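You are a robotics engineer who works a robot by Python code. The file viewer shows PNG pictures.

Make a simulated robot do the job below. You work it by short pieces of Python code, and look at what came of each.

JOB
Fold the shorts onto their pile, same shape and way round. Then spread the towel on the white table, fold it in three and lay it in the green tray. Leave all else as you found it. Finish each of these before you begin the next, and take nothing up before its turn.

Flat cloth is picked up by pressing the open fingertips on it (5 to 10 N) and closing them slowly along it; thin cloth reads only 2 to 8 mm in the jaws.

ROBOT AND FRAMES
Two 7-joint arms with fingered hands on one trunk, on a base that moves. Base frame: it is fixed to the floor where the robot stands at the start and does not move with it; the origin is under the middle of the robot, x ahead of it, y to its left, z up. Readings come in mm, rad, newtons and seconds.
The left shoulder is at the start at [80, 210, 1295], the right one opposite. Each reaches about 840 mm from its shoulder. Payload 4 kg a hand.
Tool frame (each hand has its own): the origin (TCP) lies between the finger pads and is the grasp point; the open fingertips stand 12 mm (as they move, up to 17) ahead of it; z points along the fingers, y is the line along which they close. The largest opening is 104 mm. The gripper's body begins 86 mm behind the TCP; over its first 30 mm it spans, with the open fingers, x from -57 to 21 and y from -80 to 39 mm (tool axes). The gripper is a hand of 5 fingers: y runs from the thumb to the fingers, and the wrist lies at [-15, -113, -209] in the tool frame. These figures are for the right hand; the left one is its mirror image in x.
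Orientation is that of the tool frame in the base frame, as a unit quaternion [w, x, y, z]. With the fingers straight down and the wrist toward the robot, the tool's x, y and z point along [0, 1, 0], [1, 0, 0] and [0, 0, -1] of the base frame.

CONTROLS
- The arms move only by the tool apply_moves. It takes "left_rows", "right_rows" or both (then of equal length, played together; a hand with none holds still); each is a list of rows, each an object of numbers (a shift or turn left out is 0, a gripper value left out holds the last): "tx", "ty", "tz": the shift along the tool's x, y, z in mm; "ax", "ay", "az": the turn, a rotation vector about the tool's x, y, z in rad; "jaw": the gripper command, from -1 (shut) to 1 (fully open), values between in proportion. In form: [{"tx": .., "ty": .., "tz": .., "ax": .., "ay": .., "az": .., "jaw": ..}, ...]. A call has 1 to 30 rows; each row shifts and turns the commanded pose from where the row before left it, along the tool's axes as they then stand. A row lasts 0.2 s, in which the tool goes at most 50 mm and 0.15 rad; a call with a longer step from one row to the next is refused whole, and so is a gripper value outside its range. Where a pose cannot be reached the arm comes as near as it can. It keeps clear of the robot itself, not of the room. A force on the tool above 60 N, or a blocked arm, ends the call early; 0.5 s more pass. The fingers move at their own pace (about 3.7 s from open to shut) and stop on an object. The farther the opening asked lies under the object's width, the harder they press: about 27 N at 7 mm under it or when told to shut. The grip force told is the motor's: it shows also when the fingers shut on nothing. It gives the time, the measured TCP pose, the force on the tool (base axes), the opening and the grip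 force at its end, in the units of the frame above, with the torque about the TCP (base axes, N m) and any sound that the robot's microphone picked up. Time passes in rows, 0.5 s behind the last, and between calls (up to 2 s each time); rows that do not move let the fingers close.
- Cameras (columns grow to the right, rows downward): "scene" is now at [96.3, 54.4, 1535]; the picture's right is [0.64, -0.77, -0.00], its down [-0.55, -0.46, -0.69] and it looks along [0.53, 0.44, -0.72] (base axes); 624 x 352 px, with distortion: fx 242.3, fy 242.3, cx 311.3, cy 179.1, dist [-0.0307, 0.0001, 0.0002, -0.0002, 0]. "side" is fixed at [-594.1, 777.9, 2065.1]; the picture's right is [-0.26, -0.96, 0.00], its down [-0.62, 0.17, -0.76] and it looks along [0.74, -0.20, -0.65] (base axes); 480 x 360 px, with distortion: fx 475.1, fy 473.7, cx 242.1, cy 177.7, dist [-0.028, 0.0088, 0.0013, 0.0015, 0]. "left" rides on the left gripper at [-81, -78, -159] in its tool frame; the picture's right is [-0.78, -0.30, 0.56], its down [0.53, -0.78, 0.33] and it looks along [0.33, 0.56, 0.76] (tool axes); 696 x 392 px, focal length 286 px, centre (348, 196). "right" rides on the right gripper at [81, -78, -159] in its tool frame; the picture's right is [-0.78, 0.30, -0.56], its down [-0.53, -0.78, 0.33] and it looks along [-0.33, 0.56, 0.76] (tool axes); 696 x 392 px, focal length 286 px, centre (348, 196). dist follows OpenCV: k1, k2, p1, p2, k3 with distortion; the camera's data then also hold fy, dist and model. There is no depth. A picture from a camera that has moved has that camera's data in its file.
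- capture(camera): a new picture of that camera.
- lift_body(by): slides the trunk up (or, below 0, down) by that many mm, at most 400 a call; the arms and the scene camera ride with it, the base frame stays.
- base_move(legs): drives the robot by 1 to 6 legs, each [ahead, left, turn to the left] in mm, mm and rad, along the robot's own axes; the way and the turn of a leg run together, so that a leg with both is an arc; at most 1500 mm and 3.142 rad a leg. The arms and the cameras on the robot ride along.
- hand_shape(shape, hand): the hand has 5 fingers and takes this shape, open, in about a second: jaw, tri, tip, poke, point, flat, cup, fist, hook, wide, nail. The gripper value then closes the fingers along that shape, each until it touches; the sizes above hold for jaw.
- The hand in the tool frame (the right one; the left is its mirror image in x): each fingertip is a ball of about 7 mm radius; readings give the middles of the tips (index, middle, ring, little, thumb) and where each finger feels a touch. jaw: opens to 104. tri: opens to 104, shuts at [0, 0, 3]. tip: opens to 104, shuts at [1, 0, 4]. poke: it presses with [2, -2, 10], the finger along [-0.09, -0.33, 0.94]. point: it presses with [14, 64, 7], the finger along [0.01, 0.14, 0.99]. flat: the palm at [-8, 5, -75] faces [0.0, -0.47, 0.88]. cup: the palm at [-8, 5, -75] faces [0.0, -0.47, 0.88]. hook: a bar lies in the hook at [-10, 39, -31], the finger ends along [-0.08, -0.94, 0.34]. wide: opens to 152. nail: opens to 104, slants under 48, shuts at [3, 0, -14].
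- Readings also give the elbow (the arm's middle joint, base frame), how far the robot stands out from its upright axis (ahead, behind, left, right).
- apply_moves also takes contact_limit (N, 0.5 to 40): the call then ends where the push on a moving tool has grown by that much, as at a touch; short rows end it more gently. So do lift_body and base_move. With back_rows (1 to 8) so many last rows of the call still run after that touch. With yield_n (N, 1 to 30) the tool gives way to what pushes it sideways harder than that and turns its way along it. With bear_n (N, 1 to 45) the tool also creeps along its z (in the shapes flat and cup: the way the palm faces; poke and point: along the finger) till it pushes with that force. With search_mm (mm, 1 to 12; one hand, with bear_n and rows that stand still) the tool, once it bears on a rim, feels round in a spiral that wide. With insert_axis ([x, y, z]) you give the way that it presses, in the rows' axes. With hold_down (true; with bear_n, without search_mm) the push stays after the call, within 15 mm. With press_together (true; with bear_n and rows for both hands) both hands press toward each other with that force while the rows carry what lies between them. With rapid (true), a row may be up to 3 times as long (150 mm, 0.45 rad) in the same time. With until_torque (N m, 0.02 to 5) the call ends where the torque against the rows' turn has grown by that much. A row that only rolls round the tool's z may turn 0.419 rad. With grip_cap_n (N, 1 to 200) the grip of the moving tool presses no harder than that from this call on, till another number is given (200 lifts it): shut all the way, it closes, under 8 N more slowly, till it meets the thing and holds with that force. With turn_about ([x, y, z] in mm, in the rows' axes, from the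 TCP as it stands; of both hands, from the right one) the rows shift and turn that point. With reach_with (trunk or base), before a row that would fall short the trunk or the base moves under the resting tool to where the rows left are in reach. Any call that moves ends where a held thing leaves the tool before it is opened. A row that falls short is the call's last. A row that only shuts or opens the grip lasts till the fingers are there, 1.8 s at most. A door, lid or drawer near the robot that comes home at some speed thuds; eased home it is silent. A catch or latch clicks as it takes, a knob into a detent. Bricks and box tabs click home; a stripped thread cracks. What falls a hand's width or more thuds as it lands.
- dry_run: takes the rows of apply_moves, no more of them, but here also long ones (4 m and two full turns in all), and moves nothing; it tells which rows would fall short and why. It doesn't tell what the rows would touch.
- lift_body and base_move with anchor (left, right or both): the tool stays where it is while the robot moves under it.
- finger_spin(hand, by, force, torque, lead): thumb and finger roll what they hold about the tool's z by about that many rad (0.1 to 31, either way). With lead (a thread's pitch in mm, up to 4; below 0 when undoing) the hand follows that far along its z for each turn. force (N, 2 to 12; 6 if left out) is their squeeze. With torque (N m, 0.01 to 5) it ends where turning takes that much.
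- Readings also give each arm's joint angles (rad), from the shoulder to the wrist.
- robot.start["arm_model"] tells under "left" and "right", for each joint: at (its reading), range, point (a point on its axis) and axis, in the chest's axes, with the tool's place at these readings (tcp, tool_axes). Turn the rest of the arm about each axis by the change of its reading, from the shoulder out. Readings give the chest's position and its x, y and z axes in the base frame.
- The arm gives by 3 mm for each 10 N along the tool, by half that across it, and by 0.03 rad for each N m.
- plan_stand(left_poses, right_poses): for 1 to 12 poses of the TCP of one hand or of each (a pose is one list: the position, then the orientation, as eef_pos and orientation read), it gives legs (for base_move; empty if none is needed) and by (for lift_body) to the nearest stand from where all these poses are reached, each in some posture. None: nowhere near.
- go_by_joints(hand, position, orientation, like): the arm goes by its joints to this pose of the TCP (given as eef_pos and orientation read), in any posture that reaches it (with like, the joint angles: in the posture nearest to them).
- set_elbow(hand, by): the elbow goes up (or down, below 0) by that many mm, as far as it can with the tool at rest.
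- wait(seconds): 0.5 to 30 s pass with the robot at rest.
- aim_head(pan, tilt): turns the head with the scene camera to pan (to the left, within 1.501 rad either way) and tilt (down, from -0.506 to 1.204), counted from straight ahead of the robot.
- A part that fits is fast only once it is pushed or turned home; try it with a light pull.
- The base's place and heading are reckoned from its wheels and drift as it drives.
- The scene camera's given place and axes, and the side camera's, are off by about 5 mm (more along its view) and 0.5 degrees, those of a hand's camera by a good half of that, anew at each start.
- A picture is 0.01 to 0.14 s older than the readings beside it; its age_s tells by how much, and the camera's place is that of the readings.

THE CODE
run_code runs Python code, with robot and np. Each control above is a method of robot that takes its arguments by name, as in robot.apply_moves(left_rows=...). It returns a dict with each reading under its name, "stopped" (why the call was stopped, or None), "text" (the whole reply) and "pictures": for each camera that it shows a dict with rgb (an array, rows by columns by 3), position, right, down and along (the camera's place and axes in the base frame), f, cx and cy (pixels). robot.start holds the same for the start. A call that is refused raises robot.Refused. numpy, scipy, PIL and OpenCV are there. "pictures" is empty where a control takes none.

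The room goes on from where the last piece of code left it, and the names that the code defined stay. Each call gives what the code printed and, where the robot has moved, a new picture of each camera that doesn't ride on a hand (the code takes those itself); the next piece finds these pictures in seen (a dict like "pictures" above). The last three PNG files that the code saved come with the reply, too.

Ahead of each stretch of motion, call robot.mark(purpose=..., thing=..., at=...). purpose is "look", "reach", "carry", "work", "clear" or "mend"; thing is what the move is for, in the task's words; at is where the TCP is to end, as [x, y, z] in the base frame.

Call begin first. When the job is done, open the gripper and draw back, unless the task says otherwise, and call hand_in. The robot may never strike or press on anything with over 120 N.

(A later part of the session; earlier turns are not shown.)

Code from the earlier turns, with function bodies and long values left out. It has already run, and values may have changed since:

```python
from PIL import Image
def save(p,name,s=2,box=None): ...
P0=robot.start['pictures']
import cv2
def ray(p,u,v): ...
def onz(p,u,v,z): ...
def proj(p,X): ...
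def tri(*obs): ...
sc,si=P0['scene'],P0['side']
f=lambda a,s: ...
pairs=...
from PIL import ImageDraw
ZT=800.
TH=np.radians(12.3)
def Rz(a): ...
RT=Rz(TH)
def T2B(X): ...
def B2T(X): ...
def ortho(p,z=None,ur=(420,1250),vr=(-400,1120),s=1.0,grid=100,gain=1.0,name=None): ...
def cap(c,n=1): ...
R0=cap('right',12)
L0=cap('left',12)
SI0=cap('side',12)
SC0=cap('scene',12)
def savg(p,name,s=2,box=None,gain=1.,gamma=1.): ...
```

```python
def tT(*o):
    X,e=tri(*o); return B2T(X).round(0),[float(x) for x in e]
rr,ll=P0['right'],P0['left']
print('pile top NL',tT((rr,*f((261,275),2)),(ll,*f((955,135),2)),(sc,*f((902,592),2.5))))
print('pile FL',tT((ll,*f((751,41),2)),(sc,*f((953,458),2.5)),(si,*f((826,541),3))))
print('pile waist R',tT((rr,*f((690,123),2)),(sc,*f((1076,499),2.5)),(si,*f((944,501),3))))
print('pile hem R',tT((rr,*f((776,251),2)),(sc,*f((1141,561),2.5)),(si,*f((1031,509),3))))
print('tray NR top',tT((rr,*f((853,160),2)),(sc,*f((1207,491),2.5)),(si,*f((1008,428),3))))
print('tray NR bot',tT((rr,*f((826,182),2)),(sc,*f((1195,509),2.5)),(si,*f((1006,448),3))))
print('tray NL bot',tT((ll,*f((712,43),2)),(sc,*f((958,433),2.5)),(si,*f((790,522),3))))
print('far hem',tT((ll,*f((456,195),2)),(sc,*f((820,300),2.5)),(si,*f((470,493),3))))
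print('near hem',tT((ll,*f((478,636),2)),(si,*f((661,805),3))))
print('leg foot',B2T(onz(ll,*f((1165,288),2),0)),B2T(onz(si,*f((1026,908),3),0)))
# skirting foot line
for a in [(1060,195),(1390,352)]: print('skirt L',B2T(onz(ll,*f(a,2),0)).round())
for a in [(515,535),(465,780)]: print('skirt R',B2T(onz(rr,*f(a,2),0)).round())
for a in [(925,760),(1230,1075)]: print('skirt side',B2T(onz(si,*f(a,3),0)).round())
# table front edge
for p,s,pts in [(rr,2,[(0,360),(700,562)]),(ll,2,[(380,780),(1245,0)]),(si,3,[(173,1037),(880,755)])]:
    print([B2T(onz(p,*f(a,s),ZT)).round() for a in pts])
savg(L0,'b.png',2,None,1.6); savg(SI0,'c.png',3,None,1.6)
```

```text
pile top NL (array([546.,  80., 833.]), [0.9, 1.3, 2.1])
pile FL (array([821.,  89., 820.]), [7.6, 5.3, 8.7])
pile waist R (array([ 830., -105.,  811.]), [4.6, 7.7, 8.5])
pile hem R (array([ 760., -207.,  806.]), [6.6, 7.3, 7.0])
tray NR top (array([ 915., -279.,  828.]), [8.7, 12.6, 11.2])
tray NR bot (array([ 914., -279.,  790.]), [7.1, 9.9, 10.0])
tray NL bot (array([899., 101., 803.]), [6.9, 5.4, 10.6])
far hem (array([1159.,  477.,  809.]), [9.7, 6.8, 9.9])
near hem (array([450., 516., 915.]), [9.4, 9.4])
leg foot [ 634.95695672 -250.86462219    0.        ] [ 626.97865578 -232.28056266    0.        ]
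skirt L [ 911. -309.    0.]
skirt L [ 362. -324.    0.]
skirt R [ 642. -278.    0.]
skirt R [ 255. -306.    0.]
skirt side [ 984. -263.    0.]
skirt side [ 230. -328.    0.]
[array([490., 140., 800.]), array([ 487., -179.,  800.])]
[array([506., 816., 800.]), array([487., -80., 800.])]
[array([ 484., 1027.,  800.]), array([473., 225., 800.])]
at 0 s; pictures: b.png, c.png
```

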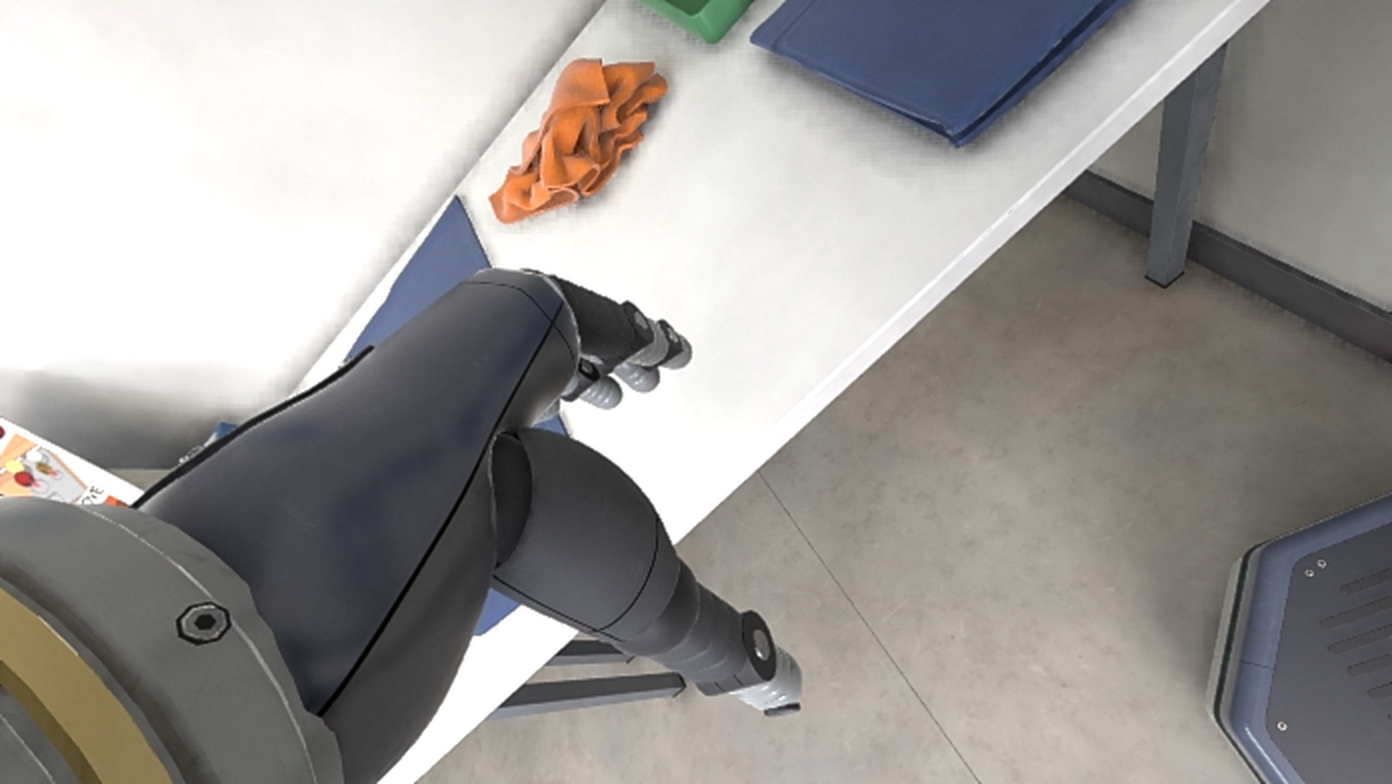

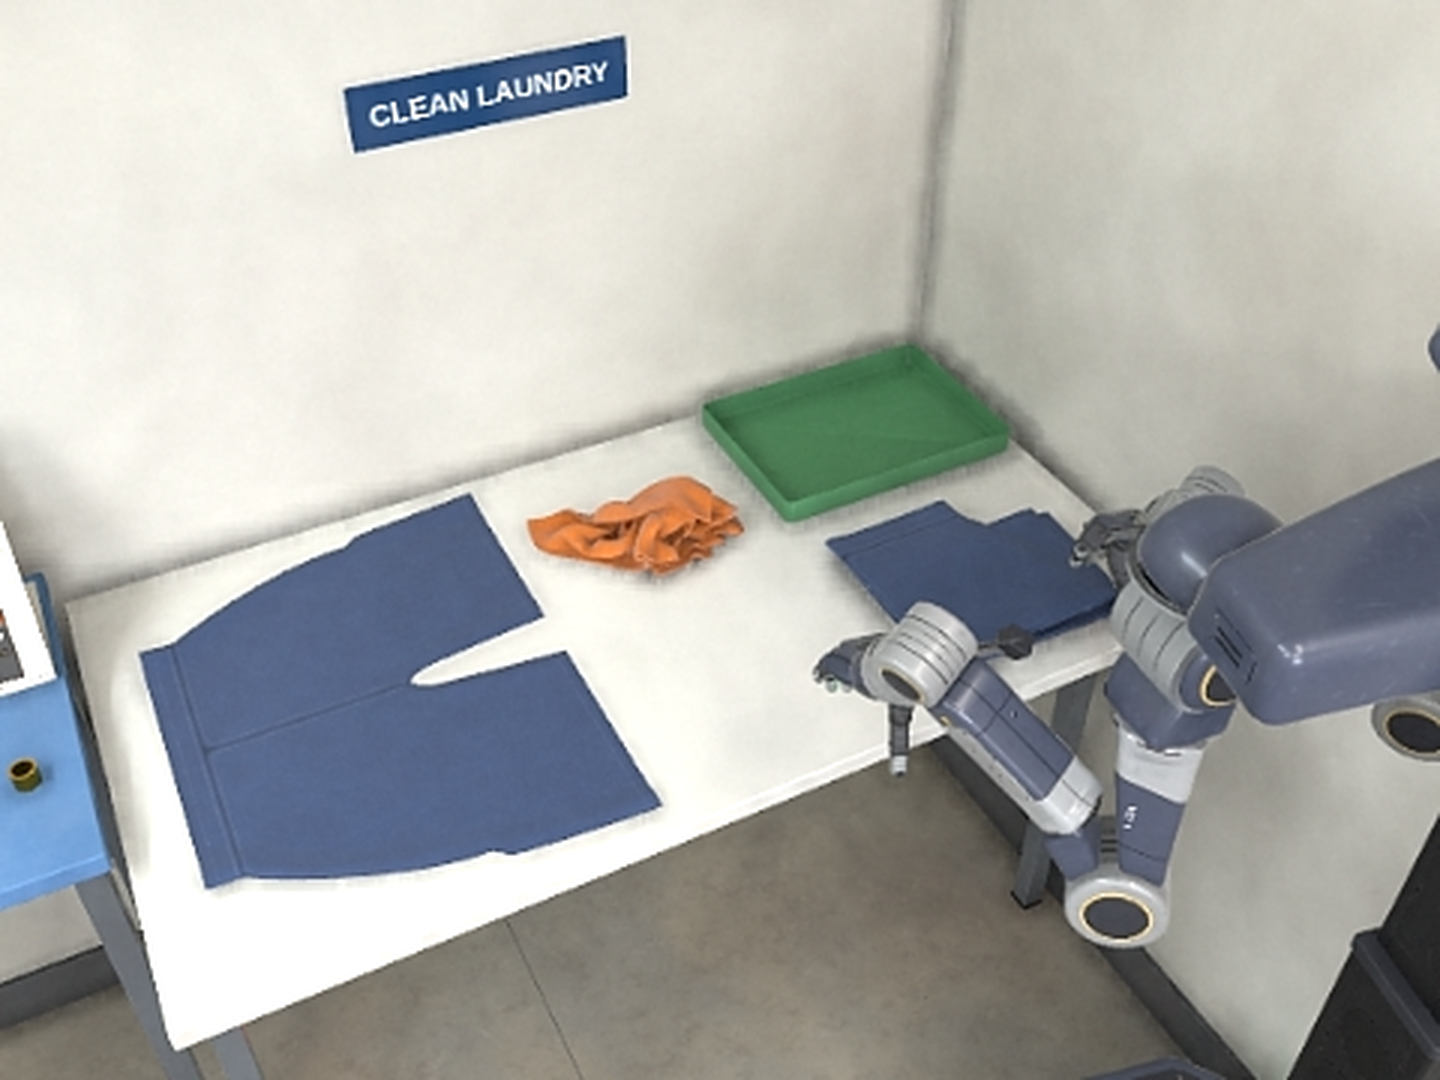

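```python
from scipy.spatial.transform import Rotation as Rot
from scipy.optimize import least_squares
for a in [(1355,938),(1335,990),(1292,1078),(1392,930),(1438,825)]:
    o,r=ray(si,*f(a,3)); h=r[:2]/np.linalg.norm(r[:2]); n=np.array([-h[1],h[0]]); t=-(o[:2]@h)/np.linalg.norm(r[:2])
    print(a,n.round(2),(n@o[:2]).round(),(o+r*t).round())
for z in (150,200,250,300):
    print(z,[onz(ll,*f(a,2),z).round()[:2] for a in [(1222,708),(1250,552),(1392,495)]],[onz(si,*f(a,3),z).round()[:2] for a in [(1178,1062),(1090,1078)]],[onz(rr,*f(a,2),z).round()[:2] for a in [(205,768),(275,782)]])
AM=robot.start['arm_model']
def fk(h,q):
    m=AM[h]; R=np.eye(3); t=np.zeros(3); pts=[]
    for i in range(7):
        p=np.array(m['point'][i]); a=np.array(m['axis'][i]); a=a/np.linalg.norm(a)
        pts.append(R@p+t)
        Ri=Rot.from_rotvec(a*(q[i]-m['at'][i])).as_matrix()
        t=R@(p-Ri@p)+t; R=R@Ri
    return R@np.array(m['tcp'])+t, R@np.array(m['tool_axes']).T, np.array(pts)
print(fk('left',np.zeros(7))); print(fk('right',np.zeros(7)))
savg(SI0,'c.png',7,(340,160,480,360),2.5,0.8)
```

```text
(1355, 938) [0.8  0.61] -1.0 [ -0.  -0. 901.]
(1335, 990) [0.8 0.6] -5.0 [ -4.  -3. 817.]
(1292, 1078) [0.8 0.6] -6.0 [ -5.  -4. 648.]
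(1392, 930) [0.81 0.59] -25.0 [-20. -15. 937.]
(1438, 825) [0.81 0.59] -19.0 [ -15.  -11. 1087.]
150 [array([113., 235.]), array([253.,  98.]), array([253., -55.])] [array([ 268., -133.]), array([279.,   1.])] [array([260.,  92.]), array([266.,  18.])]
200 [array([118., 238.]), array([251., 108.]), array([251., -38.])] [array([ 246., -109.]), array([257.,  22.])] [array([268.,  93.]), array([273.,  22.])]
250 [array([123., 241.]), array([249., 117.]), array([249., -21.])] [array([223., -85.]), array([234.,  42.])] [array([275.,  93.]), array([280.,  27.])]
300 [array([128., 244.]), array([248., 127.]), array([247.,  -4.])] [array([201., -61.]), array([211.,  62.])] [array([282.,  94.]), array([287.,  31.])]
(array([  44.07754578,  194.60093695, -835.03327414]), array([[ 1.87806231e-04,  7.99567757e-01, -6.00583583e-01],
       [ 1.00000248e+00,  3.55929308e-04,  7.87074342e-04],
       [ 8.38559754e-04, -6.00582122e-01, -7.99564907e-01]]), array([[ 7.78000000e+01,  2.08800000e+02,  7.04000000e+01],
       [ 7.79501553e+01,  2.08870561e+02,  4.00053754e-01],
       [ 7.80691144e+01,  2.08967402e+02, -8.96187580e+01],
       [ 5.84135348e+01,  2.09165325e+02, -2.99632374e+02],
       [ 7.85501982e+01,  2.09223569e+02, -3.95609462e+02],
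       [ 7.89499501e+01,  2.09387861e+02, -5.99569147e+02],
       [ 7.91194327e+01,  2.09411545e+02, -6.69589864e+02]]))
(array([  43.91435677, -195.41340009, -835.33424831]), array([[-1.59511747e-04,  7.99599520e-01, -6.00536279e-01],
       [ 9.99999731e-01,  6.09723465e-04,  5.45136790e-04],
       [ 8.02013145e-04, -6.00536024e-01, -7.99599406e-01]]), array([[ 7.78000000e+01, -2.11200000e+02,  7.00000000e+01],
       [ 7.79167410e+01, -2.11098393e+02,  2.82321431e-05],
       [ 7.80696993e+01, -2.11057773e+02, -8.99403684e+01],
       [ 5.83730603e+01, -2.10870676e+02, -2.99989095e+02],
       [ 7.85439676e+01, -2.10771641e+02, -3.96003962e+02],
       [ 7.88115261e+01, -2.10601521e+02, -5.99946575e+02],
       [ 7.89656653e+01, -2.10480208e+02, -6.69906932e+02]]))
at 0 s; pictures: c.png
```

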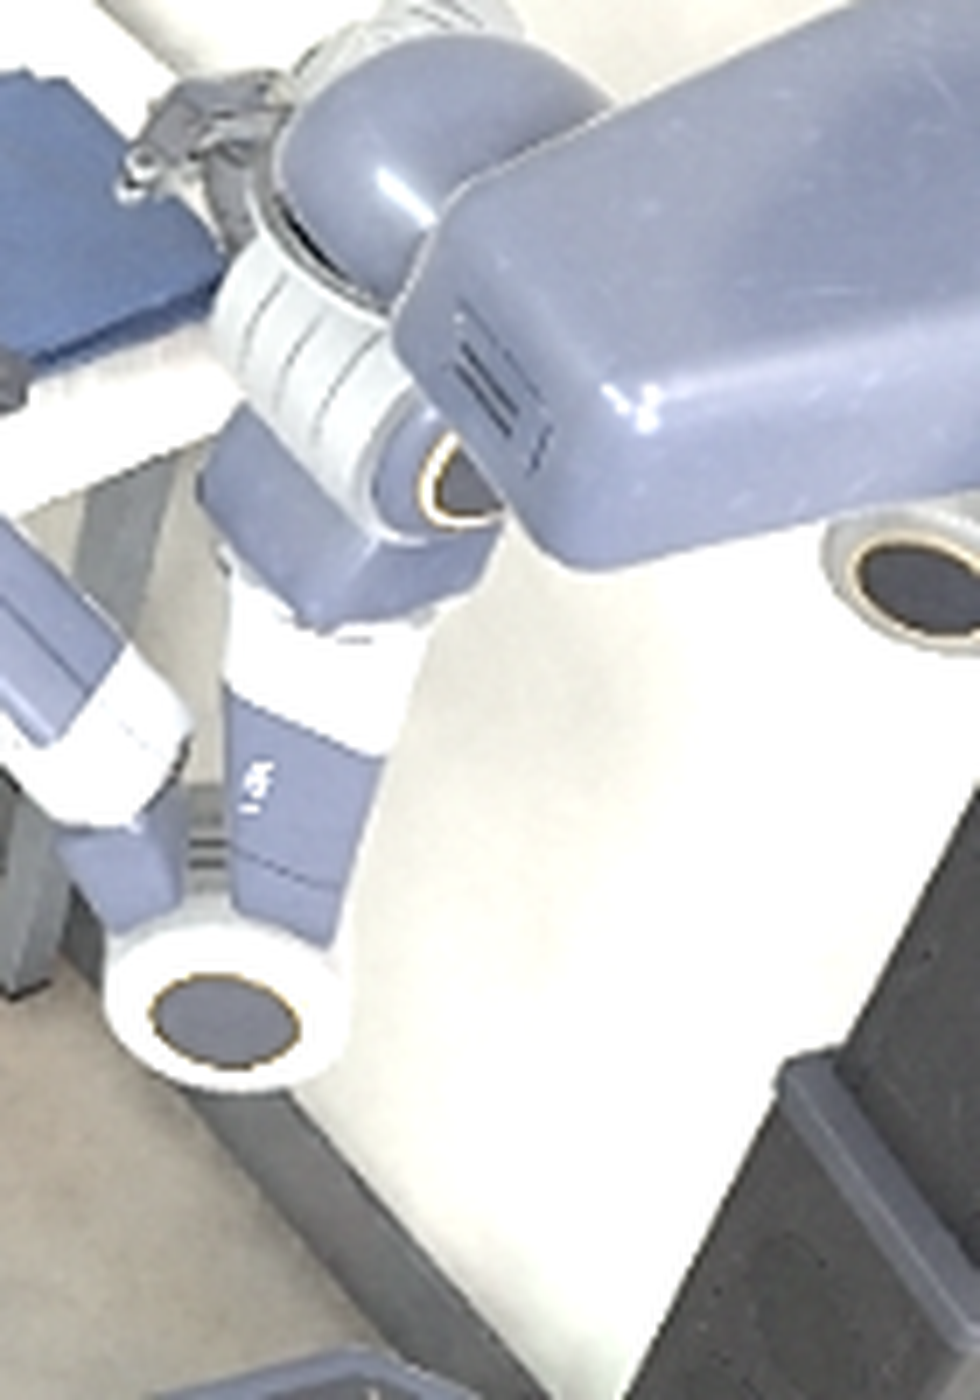

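```python
print('blue NR',tT((sc,*f((461,324),2.5)),(si,*f((107,858),3))))
print('blue FR',tT((sc,*f((618,218),2.5)),(si,*f((44,574),3))))
print('wall corner',[B2T(onz(p,*f(a,s),ZT)).round() for p,a,s in [(sc,(1230,385),2.5),(si,(922,330),3)]])
# corner line of the walls from two cameras
def plane(p,a,b,s):
    o,r1=ray(p,*f(a,s));_,r2=ray(p,*f(b,s)); r=r1+r2; n=np.array([-r[1],r[0]]);n/=np.linalg.norm(n); return n,n@o[:2]
n1,d1=plane(sc,(1235,385),(1490,10),2.5);n2,d2=plane(si,(922,330),(957,10),3)
print(n1,n2,B2T([*np.linalg.solve([n1,n2],[d1,d2]),0]))
RD=np.array([[0,1,0],[1,0,0],[0,0,-1.]]).T
def ori(yaw=0,tilt=0,roll=0):
    "table-frame tool axes: yaw to the left, tilt = fingers point ahead, roll = fingers point left (deg)"
    return Rz(np.radians(yaw))@Rot.from_euler('y',-tilt,degrees=True).as_matrix()@Rot.from_euler('x',roll,degrees=True).as_matrix()@RD
def fkj(h,q):
    p,R,pts=fk(h,q); m=AM[h]; Rr=np.eye(3); J=np.zeros((6,7))
    for i in range(7):
        a=np.array(m['axis'][i]); a=a/np.linalg.norm(a); w=Rr@a
        J[:3,i]=np.cross(w,p-pts[i]); J[3:,i]=w*200
        Rr=Rr@Rot.from_rotvec(a*(q[i]-m['at'][i])).as_matrix()
    return p,R,pts,J
def ik(h,p,R,q0,it=60):
    rg=np.array(AM[h]['range']); lo=rg[:,0]+.05; hi=rg[:,1]-.05; q=np.array(q0,float); mid=rg.mean(1); half=(hi-lo)/2
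    for k in range(it):
        pp,RR,pts,J=fkj(h,q)
        e=np.r_[p-pp,200*Rot.from_matrix(R@RR.T).as_rotvec()]
        W=np.diag(np.clip(1-((q-mid)/half)**8,0.02,1))
        Ji=W@J.T@np.linalg.inv(J@W@J.T+25*np.eye(6))
        dq=Ji@e
        if k<it-8: dq+=(np.eye(7)-Ji@J)@(-0.08*((q-mid)/half)**5)
        dq*=min(1,0.3/np.abs(dq).max()); q=np.clip(q+dq,lo,hi)
        if np.linalg.norm(e)<0.3 and k>12: break
    return q,np.linalg.norm(e),pts
def tochest(st,p,R):
    u,v,hd,z=st; M=Rz(np.radians(hd)).T
    return M@(np.array(p,float)-[u,v,z]),M@R
def study(st,h,poses,q0=None,pr=True):
    q=np.array(AM[h]['at'] if q0 is None else q0); worst=0
    for p,R in poses:
        q,e,pts=ik(h,*tochest(st,p,R),q); worst=max(worst,e)
        el=Rz(np.radians(st[2]))@pts[3]+[st[0],st[1],st[3]]
        if pr: print(h[0],np.round(p),'err %.1f'%e,q.round(2),'elb',el.round())
    return q,worst
for st in [(380,720,0,1215),(400,720,0,1255)]:
    print(st)
    study(st,'left',[((1015,940,813),ori()),((842,940,960),ori(0,20)),((665,940,825),ori(0,40))])
    study(st,'right',[((1130,515,813),ori()),((842,515,1040),ori(0,20)),((550,515,825),ori(0,40))])
```

```text
blue NR (array([ 693., 1042.,  855.]), [5.8, 5.8])
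blue FR (array([1183., 1039.,  864.]), [6.6, 6.6])
wall corner [array([1282., -328.,  800.]), array([1221., -329.,  800.])]
[0.09119514 0.99583304] [0.41233157 0.91103385] [1195.84659589 -311.76945286    0.        ]
(380, 720, 0, 1215)
l [1015  940  813] err 0.0 [ 0.58  0.78 -1.    1.13  0.42 -1.    0.35] elb [ 619. 1053.  994.]
l [842 940 960] err 0.0 [ 1.29  0.04 -1.18  2.23  0.12 -1.25 -0.06] elb [442. 939. 915.]
l [665 940 825] err 0.0 [ 0.69 -0.95  0.12  1.95  1.91 -0.82 -2.14] elb [ 261.  765. 1058.]
r [1130  515  813] err 0.0 [ 0.02  1.12 -0.06  0.24  0.07 -0.71 -0.01] elb [ 719.  501. 1066.]
r [ 842  515 1040] err 0.0 [ 0.11  0.33 -0.07  2.31  0.05 -1.65 -0.  ] elb [537. 499. 925.]
r [550 515 825] err 0.1 [ 1.14 -1.02  0.48  1.85 -1.34  1.56  0.94] elb [ 352.  752. 1074.]
(400, 720, 0, 1255)
l [1015  940  813] err 0.0 [ 0.63  0.69 -1.06  1.14  0.37 -0.92  0.36] elb [ 616. 1051. 1018.]
l [842 940 960] err 0.0 [ 1.28 -0.34 -0.96  2.21  0.14 -1.1  -0.49] elb [432. 826. 977.]
l [665 940 825] err 0.0 [ 0.75 -0.91  0.16  1.78  1.96 -0.95 -2.25] elb [ 296.  759. 1086.]
r [1130  515  813] err 0.0 [ 0.03  1.01 -0.07  0.31  0.07 -0.67 -0.01] elb [ 721.  501. 1079.]
r [ 842  515 1040] err 0.0 [ 0.12  0.1  -0.07  2.35  0.04 -1.45 -0.02] elb [487. 507. 955.]
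r [550 515 825] err 0.1 [-1.02 -1.02 -0.46  1.67  1.26  1.5  -0.77] elb [ 343.  279. 1116.]
at 0 s; pictures: none, as the robot has not moved
```

```python
for a in [(632,660),(683,676),(683,695)]: print('foot',B2T(onz(ll,*f(a,2),0)).round())
savg(L0,'b.png',8,(220,300,380,380),2.2,0.8)
for st in [(420,690,0,1295),(390,690,0,1235)]:
    print(st)
    study(st,'left',[((1015,940,813),ori()),((842,940,960),ori(0,10))])
    study(st,'right',[((1130,515,813),ori()),((842,515,1040),ori(0,10))])
st=(170,690,0,1295);print(st)
study(st,'left',[((842,940,960),ori(0,10)),((665,940,825),ori(0,40))])
study(st,'right',[((842,515,1040),ori(0,10)),((550,515,825),ori(0,40))])
for st in [(230,900,-40,1235),(200,800,-25,1235),(170,690,0,1235),(250,1000,-55,1235)]:
    print('fold2',st)
    study(st,'left',[((810,935,815),ori(-45)),((810,935,815),ori(-90)),((810,683,1030),ori(-90)),((810,430,830),ori(-90,-15)),((810,660,820),ori(-90))])
    study(st,'right',[((665,935,815),ori(-45)),((665,935,815),ori(-90)),((665,683,1030),ori(-90)),((665,430,830),ori(-90,-15)),((590,660,820),ori(-90))])
```

```text
foot [ 770. 1074.    0.]
foot [663. 965.   0.]
foot [631. 986.   0.]
(420, 690, 0, 1295)
l [1015  940  813] err 0.0 [ 0.73  0.62 -1.1   1.1   0.38 -0.81  0.27] elb [ 610. 1023. 1045.]
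l [842 940 960] err 0.0 [ 1.39 -0.26 -0.97  2.14  0.17 -1.26 -0.51] elb [ 467.  813. 1009.]
r [1130  515  813] err 0.0 [-0.02  0.93 -0.1   0.31  0.02 -0.6   0.09] elb [ 727.  482. 1100.]
r [ 842  515 1040] err 0.0 [ 0.02  0.08 -0.14  2.3  -0.07 -1.57  0.08] elb [504. 476. 994.]
(390, 690, 0, 1235)
l [1015  940  813] err 0.0 [ 0.66  0.73 -1.01  1.12  0.45 -0.94  0.27] elb [ 611. 1030. 1006.]
l [842 940 960] err 0.0 [ 1.26  0.26 -1.12  2.15  0.27 -1.43  0.03] elb [472. 971. 944.]
r [1130  515  813] err 0.0 [-0.03  1.06 -0.09  0.28  0.03 -0.69  0.08] elb [ 720.  484. 1072.]
r [ 842  515 1040] err 0.0 [ 0.01  0.42 -0.11  2.23 -0.04 -1.83  0.09] elb [571. 476. 953.]
(170, 690, 0, 1295)
l [842 940 960] err 0.0 [ 0.63  0.83 -0.95  1.19  0.43 -0.93  0.3 ] elb [ 411. 1038. 1085.]
l [665 940 825] err 0.0 [ 0.89 -0.24 -0.43  1.4   1.77 -0.44 -2.01] elb [ 185.  835. 1008.]
r [ 842  515 1040] err 0.0 [-0.01  0.76 -0.06  1.31 -0.01 -1.25  0.07] elb [ 441.  479. 1065.]
r [550 515 825] err 0.0 [ 0.24 -0.6  -0.14  1.59 -0.3   0.35  0.17] elb [  67.  521. 1059.]
fold2 (230, 900, -40, 1235)
l [810 935 815] err 0.0 [ 1.36  0.21 -0.71  1.64  0.56 -1.3  -0.73] elb [ 453. 1049.  939.]
l [810 935 815] err 0.0 [ 1.3   0.54 -0.78  1.29  1.01 -1.57 -1.38] elb [ 534. 1101.  971.]
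l [ 810  683 1030] err 0.0 [ 0.66  1.09 -0.8   1.3   1.17 -1.52 -0.55] elb [ 684. 1013. 1085.]
l [810 430 830] err 233.6 [-0.36  1.43 -0.77  0.08  1.22 -0.83 -0.99] elb [ 580.  759. 1181.]
l [810 660 820] err 0.0 [ 0.59  0.8  -0.92  0.99  1.08 -1.09 -0.86] elb [ 632. 1004. 1018.]
r [665 935 815] err 0.0 [-1.22  0.93 -0.42  0.55 -0.31 -1.45  1.61] elb [ 358.  797. 1042.]
r [665 935 815] err 148.7 [-1.36  1.36 -0.23  0.08 -0.28 -1.47  2.3 ] elb [ 386.  861. 1154.]
r [ 665  683 1030] err 0.1 [-1.25  1.21  0.77  1.   -1.44 -1.8   1.24] elb [ 381.  843. 1113.]
r [665 430 830] err 0.0 [-0.56  1.07  0.95  0.58 -1.13 -1.25  1.04] elb [ 412.  668. 1082.]
r [590 660 820] err 0.0 [-1.43  0.7   0.96  1.18 -1.19 -1.53  1.44] elb [280. 823. 998.]
fold2 (200, 800, -25, 1235)
l [810 935 815] err 0.0 [ 1.21  0.52 -0.89  1.36  0.82 -1.2  -0.74] elb [ 447. 1064.  969.]
l [810 935 815] err 0.0 [ 1.04  0.84 -0.95  0.92  1.3  -1.46 -1.52] elb [ 527. 1092. 1026.]
l [ 810  683 1030] err 0.0 [ 0.53  1.23 -0.92  1.09  1.38 -1.46 -0.75] elb [ 635.  998. 1123.]
l [810 430 830] err 233.8 [-0.52  1.42 -0.9   0.08  1.4  -0.9  -1.15] elb [ 542.  725. 1178.]
l [810 660 820] err 0.0 [ 0.41  0.94 -1.    0.77  1.32 -1.1  -1.09] elb [ 595.  967. 1050.]
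r [665 935 815] err 75.1 [-1.28  1.25 -0.32  0.08 -0.35 -1.26  1.84] elb [ 373.  779. 1124.]
r [665 935 815] err 255.4 [-1.26  1.51 -0.14  0.08 -0.3  -1.43  2.46] elb [ 386.  793. 1198.]
r [ 665  683 1030] err 0.1 [-1.27  1.33  1.03  0.93 -1.7  -1.8   1.45] elb [ 363.  800. 1150.]
r [665 430 830] err 0.0 [-0.76  1.02  1.28  1.   -1.29 -1.28  1.01] elb [ 416.  673. 1074.]
r [590 660 820] err 0.0 [-1.5   0.88  1.29  1.12 -1.49 -1.51  1.63] elb [ 275.  785. 1040.]
fold2 (170, 690, 0, 1235)
l [810 935 815] err 0.0 [ 0.55  0.94 -0.92  0.69  1.24 -1.02 -0.98] elb [ 441. 1036. 1050.]
l [810 935 815] err 96.9 [ 0.2   1.28 -0.8   0.08  1.47 -1.38 -2.06] elb [ 523.  968. 1136.]
l [ 810  683 1030] err 0.0 [-0.06  1.47 -0.83  0.32  1.45 -1.49 -1.27] elb [ 545.  896. 1191.]
l [810 430 830] err 318.4 [-0.84  1.49 -0.85  0.08  1.44 -0.91 -1.43] elb [ 459.  688. 1198.]
l [810 660 820] err 87.7 [-0.26  1.27 -0.74  0.08  1.48 -1.12 -1.68] elb [ 524.  840. 1132.]
r [665 935 815] err 168.5 [-1.04  1.37 -0.19  0.08 -0.45 -1.26  2.01] elb [ 398.  727. 1157.]
r [665 935 815] err 307.3 [-0.95  1.59  0.02  0.08 -0.39 -1.44  2.64] elb [ 422.  723. 1222.]
r [ 665  683 1030] err 0.0 [-1.13  1.44  1.29  0.97 -1.95 -1.81  1.64] elb [ 357.  755. 1187.]
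r [665 430 830] err 0.0 [-0.78  1.06  1.61  1.38 -1.4  -1.23  1.01] elb [ 420.  677. 1089.]
r [590 660 820] err 0.0 [-1.36  1.05  1.58  1.13 -1.74 -1.5   1.85] elb [ 282.  738. 1087.]
fold2 (250, 1000, -55, 1235)
l [810 935 815] err 0.0 [ 1.38  0.03 -0.55  1.78  0.41 -1.29 -0.67] elb [ 456. 1062.  935.]
l [810 935 815] err 0.0 [ 1.34  0.33 -0.52  1.48  0.8  -1.64 -1.33] elb [ 538. 1095.  946.]
l [ 810  683 1030] err 0.0 [ 0.73  1.01 -0.66  1.35  0.99 -1.57 -0.45] elb [ 708. 1010. 1063.]
l [810 430 830] err 265.7 [-0.19  1.48 -0.62  0.08  1.05 -0.77 -0.9 ] elb [ 599.  790. 1193.]
l [810 660 820] err 0.0 [ 0.68  0.73 -0.77  1.04  0.9  -1.1  -0.75] elb [ 651. 1017. 1002.]
r [665 935 815] err 0.0 [-1.15  0.79 -0.5   0.82 -0.28 -1.41  1.39] elb [ 321.  843. 1012.]
r [665 935 815] err 58.1 [-1.38  1.24 -0.31  0.08 -0.27 -1.48  2.11] elb [ 377.  923. 1120.]
r [ 665  683 1030] err 0.1 [-1.01  1.15  0.19  0.86 -0.86 -1.84  1.21] elb [ 388.  828. 1096.]
r [665 430 830] err 160.2 [-0.37  1.4   0.26  0.08 -0.68 -0.96  1.23] elb [ 367.  656. 1167.]
r [590 660 820] err 0.0 [-0.99  0.63  0.23  1.05 -0.77 -1.55  1.38] elb [283. 825. 981.]
at 0 s; pictures: b.png
```

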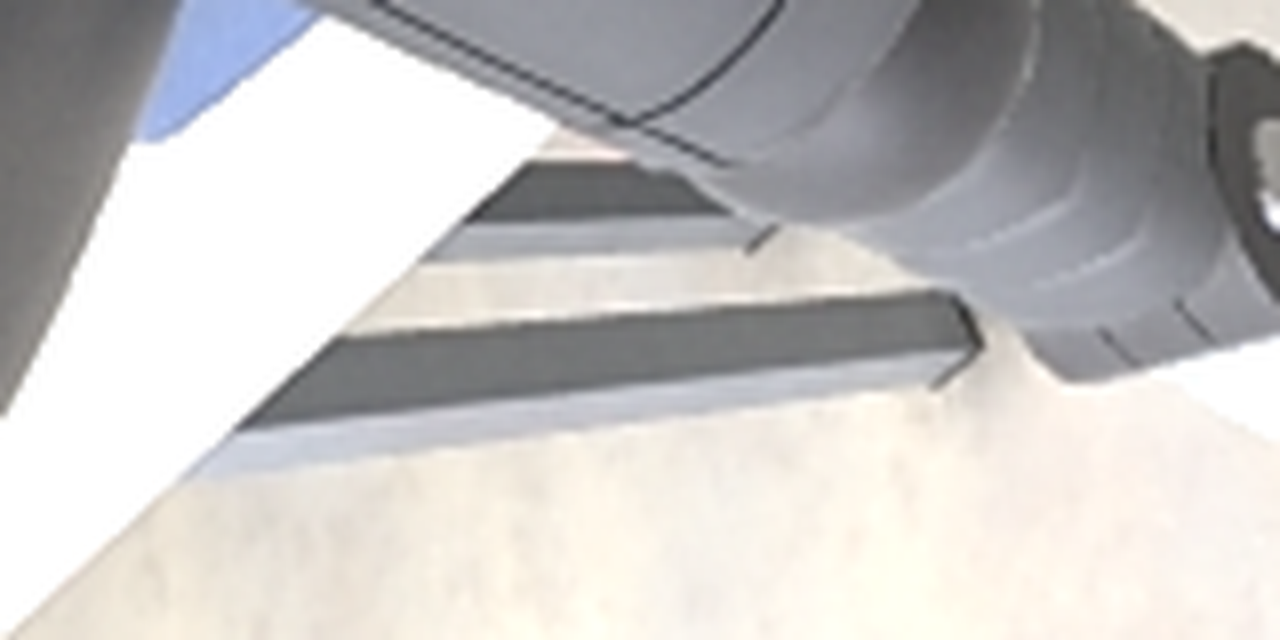

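```python
S=dict(robot.start)
def upd(r):
    global S
    for k,v in r.items():
        if k!='pictures': S[k]=v
    return r
def q2R(q): return Rot.from_quat([q[1],q[2],q[3],q[0]]).as_matrix()
def R2q(R): x,y,z,w=Rot.from_matrix(R).as_quat(); return [w,x,y,z]
def pose(h): return B2T(S[h+'_eef_pos']), RT.T@q2R(S[h+'_orientation'])
def stand():
    x,y,a=S['robot x, y, heading']; p=B2T([x,y,0]); return np.array([p[0],p[1],np.degrees(a-TH),S['chest position'][2]])
def leg(st0,st1):
    d=Rz(np.radians(st0[2])).T@np.array([st1[0]-st0[0],st1[1]-st0[1],0]); a=np.radians(st1[2]-st0[2])
    k=np.sinc(a/2/np.pi); w=Rz(-a/2)@d/k; return [float(w[0]),float(w[1]),float(a)]
def rep():
    print('t',S['time_s'],'stopped',S['stopped'],'stand',stand().round(1))
    for h in('left','right'):
        p,R=pose(h); print(h,p.round(1),'z',R[:,2].round(2),'y',R[:,1].round(2),'F',B2T(S[h+'_force']).round(1),'open',S[h+'_opening'],'grip',S[h+'_gripper_force'],'elb',B2T(S[h+'_elbow']).round(),'q',np.round(S[h+'_joint angles'],2))
def drive(*sts,**kw):
    s=stand(); legs=[]
    for t in sts: legs.append(leg(s,t)); s=t
    r=upd(robot.base_move(legs=legs,**kw)); return r
def mark(purpose,thing,at): robot.mark(purpose=purpose,thing=thing,at=[float(x) for x in T2B(at)])
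mark('reach','shorts',(1130,515,813))
r=drive((415,690,0)); print(r['text'])
r=upd(robot.aim_head(pan=0.0,tilt=1.1)); rep()
A=cap('scene',6); ortho(A,name='o1.png',gain=1.2)
save(cap('left',4),'l.png',1.5); save(cap('right',4),'r.png',1.5)
```

```text
time_s: 4.8
left_eef_pos: [475.6, 1193.9, 1009.5]
left_orientation: [0.0, 0.627, 0.779, -0.002]
left_force: [-2.1, 0.0, 0.8]
left_torque: [-0.1, -0.24, 0.17]
left_opening: 103.7
left_gripper_force: 0.1
left_shape: jaw
left_fingertips: [[-6.0, 58.1, 3.3], [11.2, 59.1, 4.3], [28.1, 59.4, -0.8], [43.2, 56.8, -19.2], [0.3, -58.9, 1.8]]
left_joint angles: [1.688, 0.108, -0.648, 2.264, 0.649, -1.899, -0.675]
left_elbow: [285.0, 998.0, 995.0]
right_eef_pos: [729.7, 889.8, 943.2]
right_orientation: [0.0, 0.626, 0.78, -0.002]
right_force: [0.4, -1.1, 0.0]
right_torque: [0.11, 0.04, 0.1]
right_opening: 103.7
right_gripper_force: 0.0
right_shape: jaw
right_fingertips: [[5.8, 57.5, 2.3], [-10.9, 59.0, 4.2], [-27.9, 59.1, 0.3], [-41.9, 56.6, -18.8], [-0.6, -59.1, 2.5]]
right_joint angles: [-0.436, 0.393, -0.286, 1.625, -0.305, -1.504, 0.67]
right_elbow: [473.0, 630.0, 1011.0]
trunk travel left (down, up): [-670.0, 170.0]
robot x, y, heading: [268.1, 764.2, 0.216]
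stands out: [550.0, 270.0, 440.0, 290.0]
chest position: [271.3, 765.6, 1295.1]
chest axes: [[0.9765, 0.2156, -0.0019], [-0.2156, 0.9765, -0.0013], [0.0015, 0.0016, 1.0]]
head pan, tilt: [0.695, 0.801]
t 6.2 stopped None stand [ 424.7  689.5   -0.  1295.1]
left [ 718.6 1064.9 1009.8] z [-0. -0. -1.] y [ 1.  0. -0.] F [-1.4  0.4  1.5] open 103.7 grip 0.0 elb [491. 914. 995.] q [ 1.69  0.11 -0.65  2.26  0.65 -1.9  -0.68]
right [902.2 713.5 943.3] z [-0. -0. -1.] y [ 1.  0. -0.] F [ 0.  -1.2  0.1] open 103.7 grip 0.1 elb [ 596.  515. 1011.] q [-0.44  0.39 -0.29  1.63 -0.3  -1.5   0.67]
at 6 s; pictures: scene, side, o1.png, l.png, r.png
```

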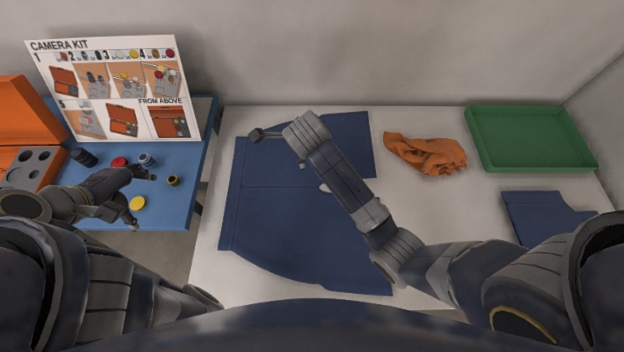

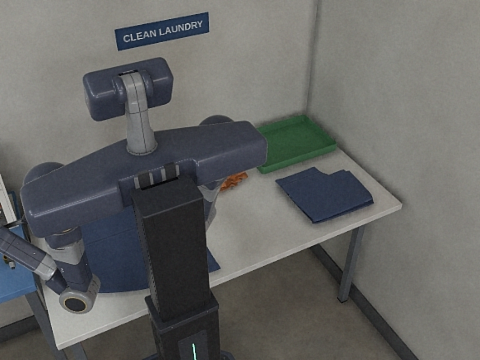

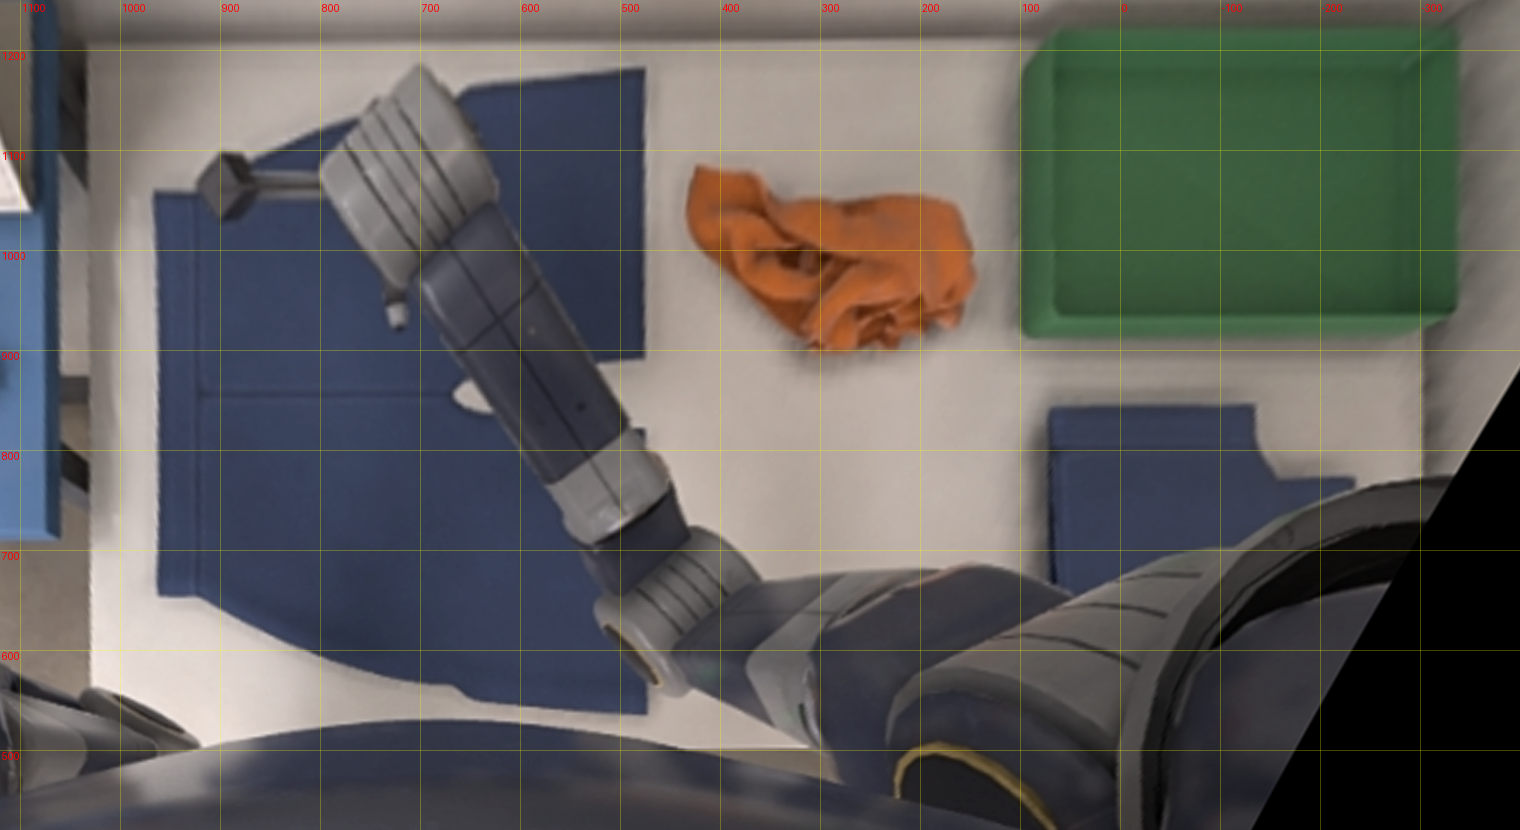

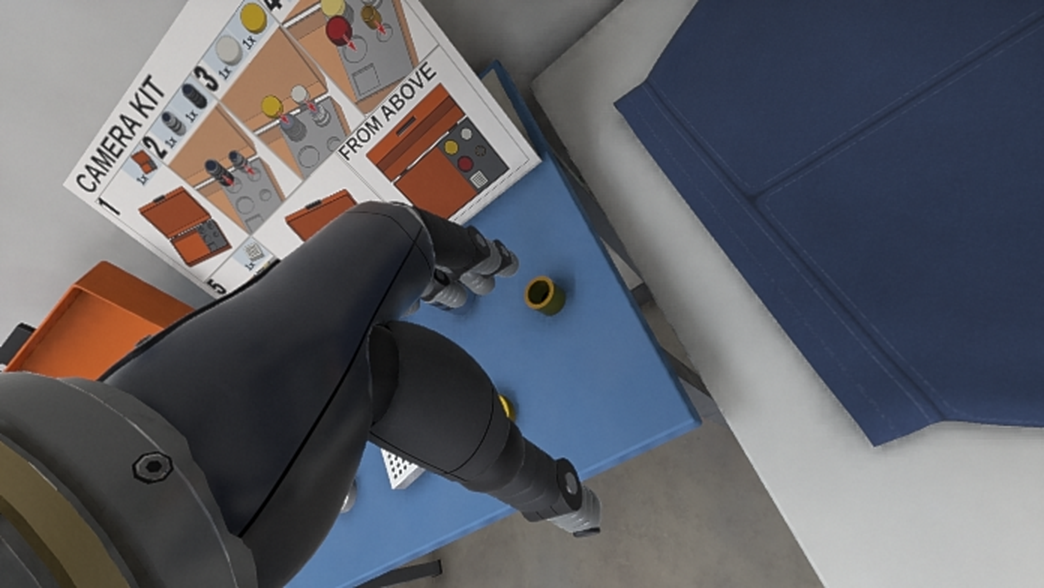

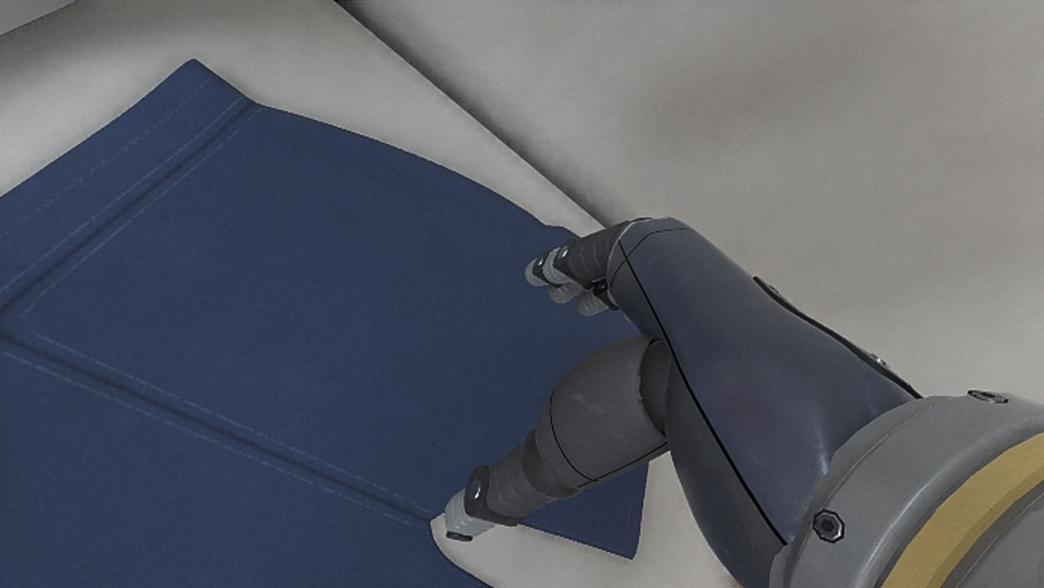

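```python
L1=cap('left',6);R1=cap('right',6)
print('waist far',tT((L1,*f((614,103),1.5)),(R1,*f((193,59),1.5))))
print('band far',tT((L1,*f((645,81),1.5)),(R1,*f((255,102),1.5))))
print('band mid',tT((L1,*f((753,197),1.5)),(R1,*f((0,331),1.5))))
for z in(800,805):
  print(z)
  for n,p,a,s in[('L waist far',L1,(614,103),1.5),('R waist far',R1,(193,59),1.5),('L waist near',L1,(874,447),1.5),('L band mid',L1,(753,197),1.5),('R band mid',R1,(0,331),1.5),('R crotch',R1,(430,523),1.5),('R hem in',R1,(634,559),1.5),('R table far',R1,(335,0),1.5),('R table far',R1,(606,228),1.5),('L table FL',L1,(532,78),1.5),('L table L',L1,(810,585),1.5)]:
    print(n,B2T(onz(p,*f(a,s),z)).round(1))
ortho(R1,ur=(700,1250),vr=(400,1050),s=1.5,grid=50,gain=1.5,name='o2.png');ortho(L1,ur=(550,1250),vr=(550,1100),s=1.5,grid=50,gain=1.5,name='o3.png')
```

```text
waist far (array([1034.,  950.,  823.]), [1.4, 1.4])
band far (array([1039.,  911.,  816.]), [0.9, 0.9])
band mid (array([849., 908., 808.]), [0.6, 0.6])
800
L waist far [1061.5  948.2  800. ]
R waist far [1049.   961.4  800. ]
L waist near [650.1 952.  800. ]
L band mid [854.2 906.7 800. ]
R band mid [849.3 910.4 800. ]
R crotch [846.  664.4 800. ]
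R hem in [881.1 474.  800. ]
R table far [1195.6  939.9  800. ]
R table far [1193.2  592.6  800. ]
L table FL [1210.2 1012.2  800. ]
L table L [ 594.  1030.4  800. ]
805
L waist far [1055.8  948.6  805. ]
R waist far [1045.3  958.6  805. ]
L waist near [650.  952.4 805. ]
L band mid [851.3 907.7 805. ]
R band mid [848.9 908.5 805. ]
R crotch [845.6 666.5 805. ]
R hem in [880.2 479.3 805. ]
R table far [1189.5  937.5  805. ]
R table far [1187.1  595.9  805. ]
L table FL [1202.5 1011.8  805. ]
L table L [ 594.7 1029.8  805. ]
at 6 s; pictures: o2.png, o3.png
```

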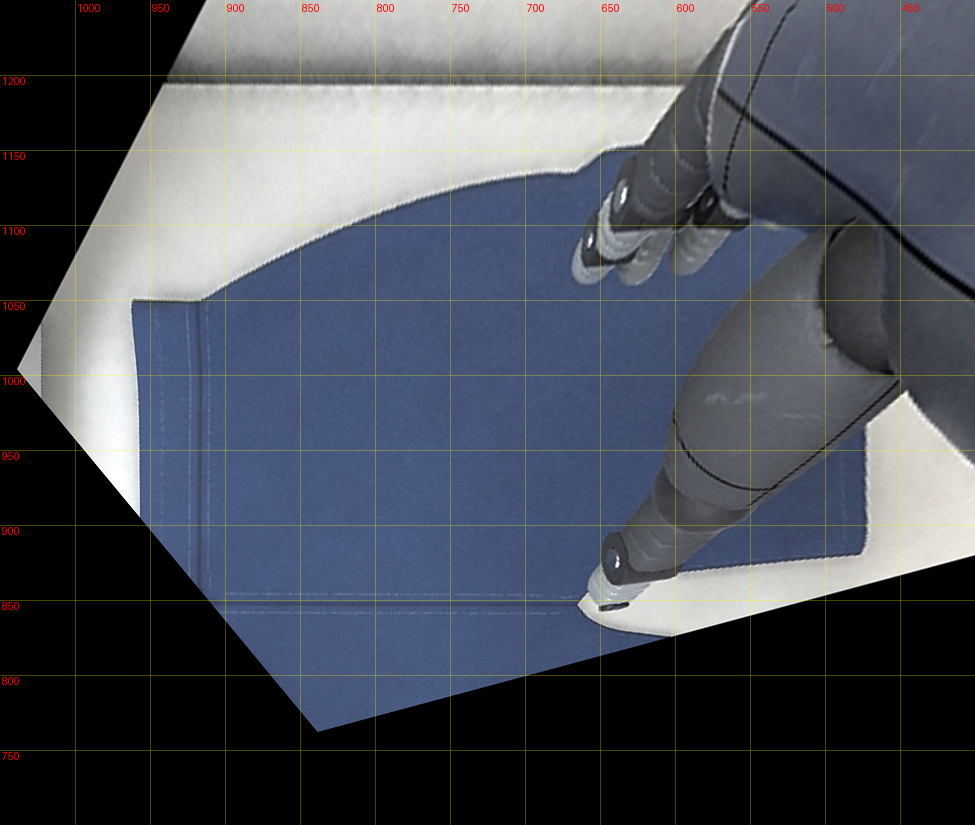

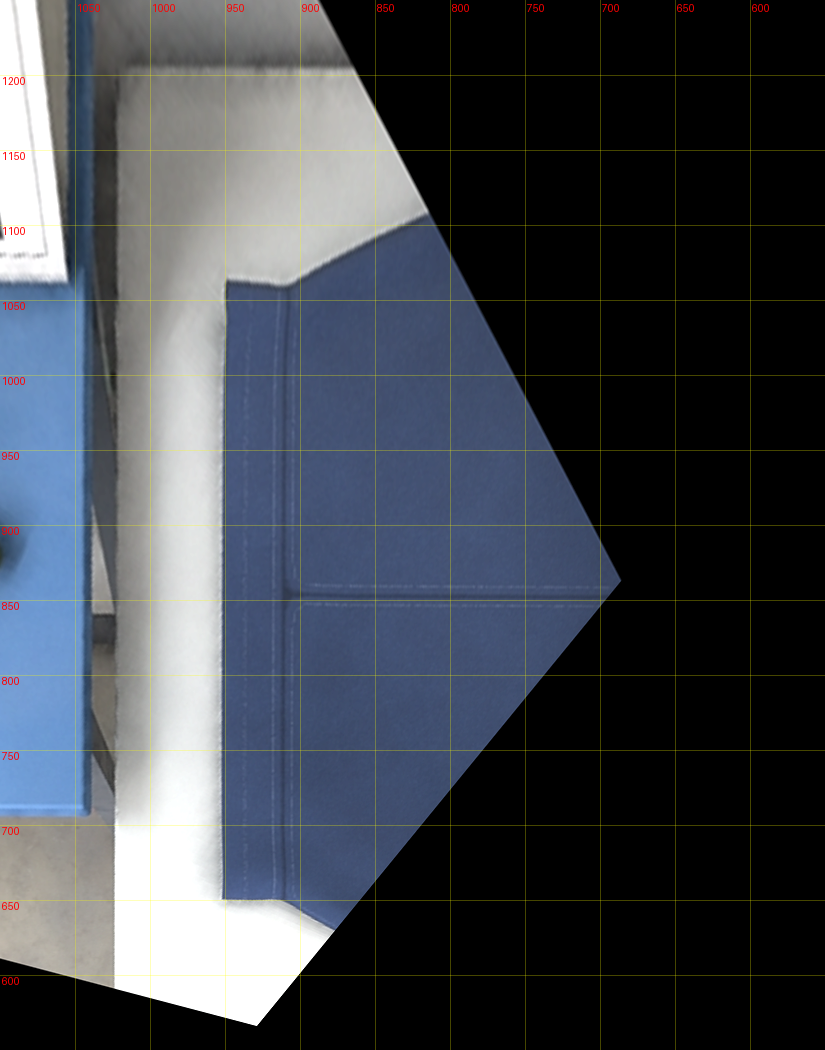

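```python
from scipy.interpolate import CubicSpline, PchipInterpolator
from scipy.spatial.transform import RotationSpline, Slerp
def J(mm): return float(np.clip(mm/52.-1,-1,1))
def curve(h,wps,ts=None):
    p0,R0=pose(h); P=[p0]+[np.array(w[0],float) for w in wps]; Rs=[R0]
    for w in wps: Rs.append(Rs[-1] if len(w)<2 or w[1] is None else w[1])
    P=np.array(P); rot=Rot.from_matrix(np.array(Rs))
    if ts is None:
        d=np.maximum(np.linalg.norm(np.diff(P,axis=0),axis=1),(rot[:-1].inv()*rot[1:]).magnitude()*250)+1e-3
        ts=np.r_[0,np.cumsum(d)]/d.sum()
    else: ts=np.r_[0,ts]
    return PchipInterpolator(ts,P),Slerp(ts,rot)
def sample(h,wps,n,ts=None,ease=0.25):
    c,sl=curve(h,wps,ts); x=(np.arange(n)+.5)/n
    v=np.minimum(1,np.minimum(x,1-x)/ease+0.25) if ease else np.ones(n); s=np.clip(np.cumsum(v)/v.sum(),0,1)
    return list(zip(c(s),sl(s).as_matrix()))
def torows(h,poses,jaw=None,start=None):
    p,R=pose(h) if start is None else start; rows=[]
    for i,(pn,Rn) in enumerate(poses):
        t=R.T@(pn-p); a=Rot.from_matrix(R.T@Rn).as_rotvec()
        row=dict(zip(('tx','ty','tz','ax','ay','az'),[float(x) for x in np.r_[t,a]]))
        if jaw is not None:
            j=jaw[i] if np.ndim(jaw) else jaw
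            if j is not None: row['jaw']=J(j)
        rows.append(row); p,R=pn,Rn
    return rows
def stepmax(rows): return max(np.linalg.norm([r['tx'],r['ty'],r['tz']]) for r in rows),max(np.linalg.norm([r['ax'],r['ay'],r['az']]) for r in rows)
def plan(L=None,R=None,v=38,w=0.13,jl=None,jr=None,ts=None,nmin=2,ease=0.25):
    for n in range(nmin,200):
        out={}; ok=True
        for h,wps,j in(('left',L,jl),('right',R,jr)):
            if wps is None: continue
            jj=j(n) if callable(j) else j
            rows=torows(h,sample(h,wps,n,ts,ease),jj); a,b=stepmax(rows); ok&=a<=v and b<=w; out[h+'_rows']=rows
        if ok: return out
def go(pl,**kw):
    n=len(next(iter(pl.values()))); k=int(np.ceil(n/30)); m=int(np.ceil(n/k))
    for i in range(0,n,m):
        r=upd(robot.apply_moves(**{a:b[i:i+m] for a,b in pl.items()},**kw))
        if r['stopped']: print('STOPPED',r['stopped']); break
    return r
def dry(pl):
    print(len(next(iter(pl.values()))),'rows',robot.dry_run(**{a:b[:30] for a,b in pl.items()})['text'])
pl=plan(L=[((900,945,960),ori()),((1003,925,865),ori())],R=[((1040,570,920),ori()),((1120,512,865),ori())],jl=48,jr=48)
dry(pl)
mark('reach','shorts',(1120,512,865))
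r=go(pl); rep()
L2=cap('left',4);R2=cap('right',4)
savg(L2,'l.png',2,None,1.3);savg(R2,'r.png',2,None,1.3)
```

```text
13 rows every row is in reach
left fingertips at the last pose, as now bent (base frame): [[840.0, 1123.0, 863.0], [838.0, 1140.0, 862.0], [835.0, 1157.0, 866.0], [829.0, 1171.0, 885.0], [725.0, 1104.0, 864.0]]
right fingertips at the last pose, as now bent (base frame): [[1040.0, 756.0, 863.0], [1045.0, 739.0, 862.0], [1048.0, 723.0, 866.0], [1049.0, 708.0, 885.0], [927.0, 725.0, 864.0]]
t 9.9 stopped None stand [ 424.7  689.5   -0.  1295.1]
left [1002.4  923.8  865.5] z [-0.  0. -1.] y [ 1.  0. -0.] F [-0.7  0.1  0.4] open 47.7 grip 0.0 elb [ 596. 1000. 1027.] q [ 0.72  0.51 -0.92  1.36  0.27 -1.04  0.21]
right [1119.7  511.1  865.1] z [-0. -0. -1.] y [ 1.  0. -0.] F [ 1.  -0.5 -1.7] open 48.2 grip 0.1 elb [ 704.  478. 1068.] q [ 0.    0.78 -0.08  0.75  0.01 -0.89  0.07]
at 10 s; pictures: scene, side, l.png, r.png
```

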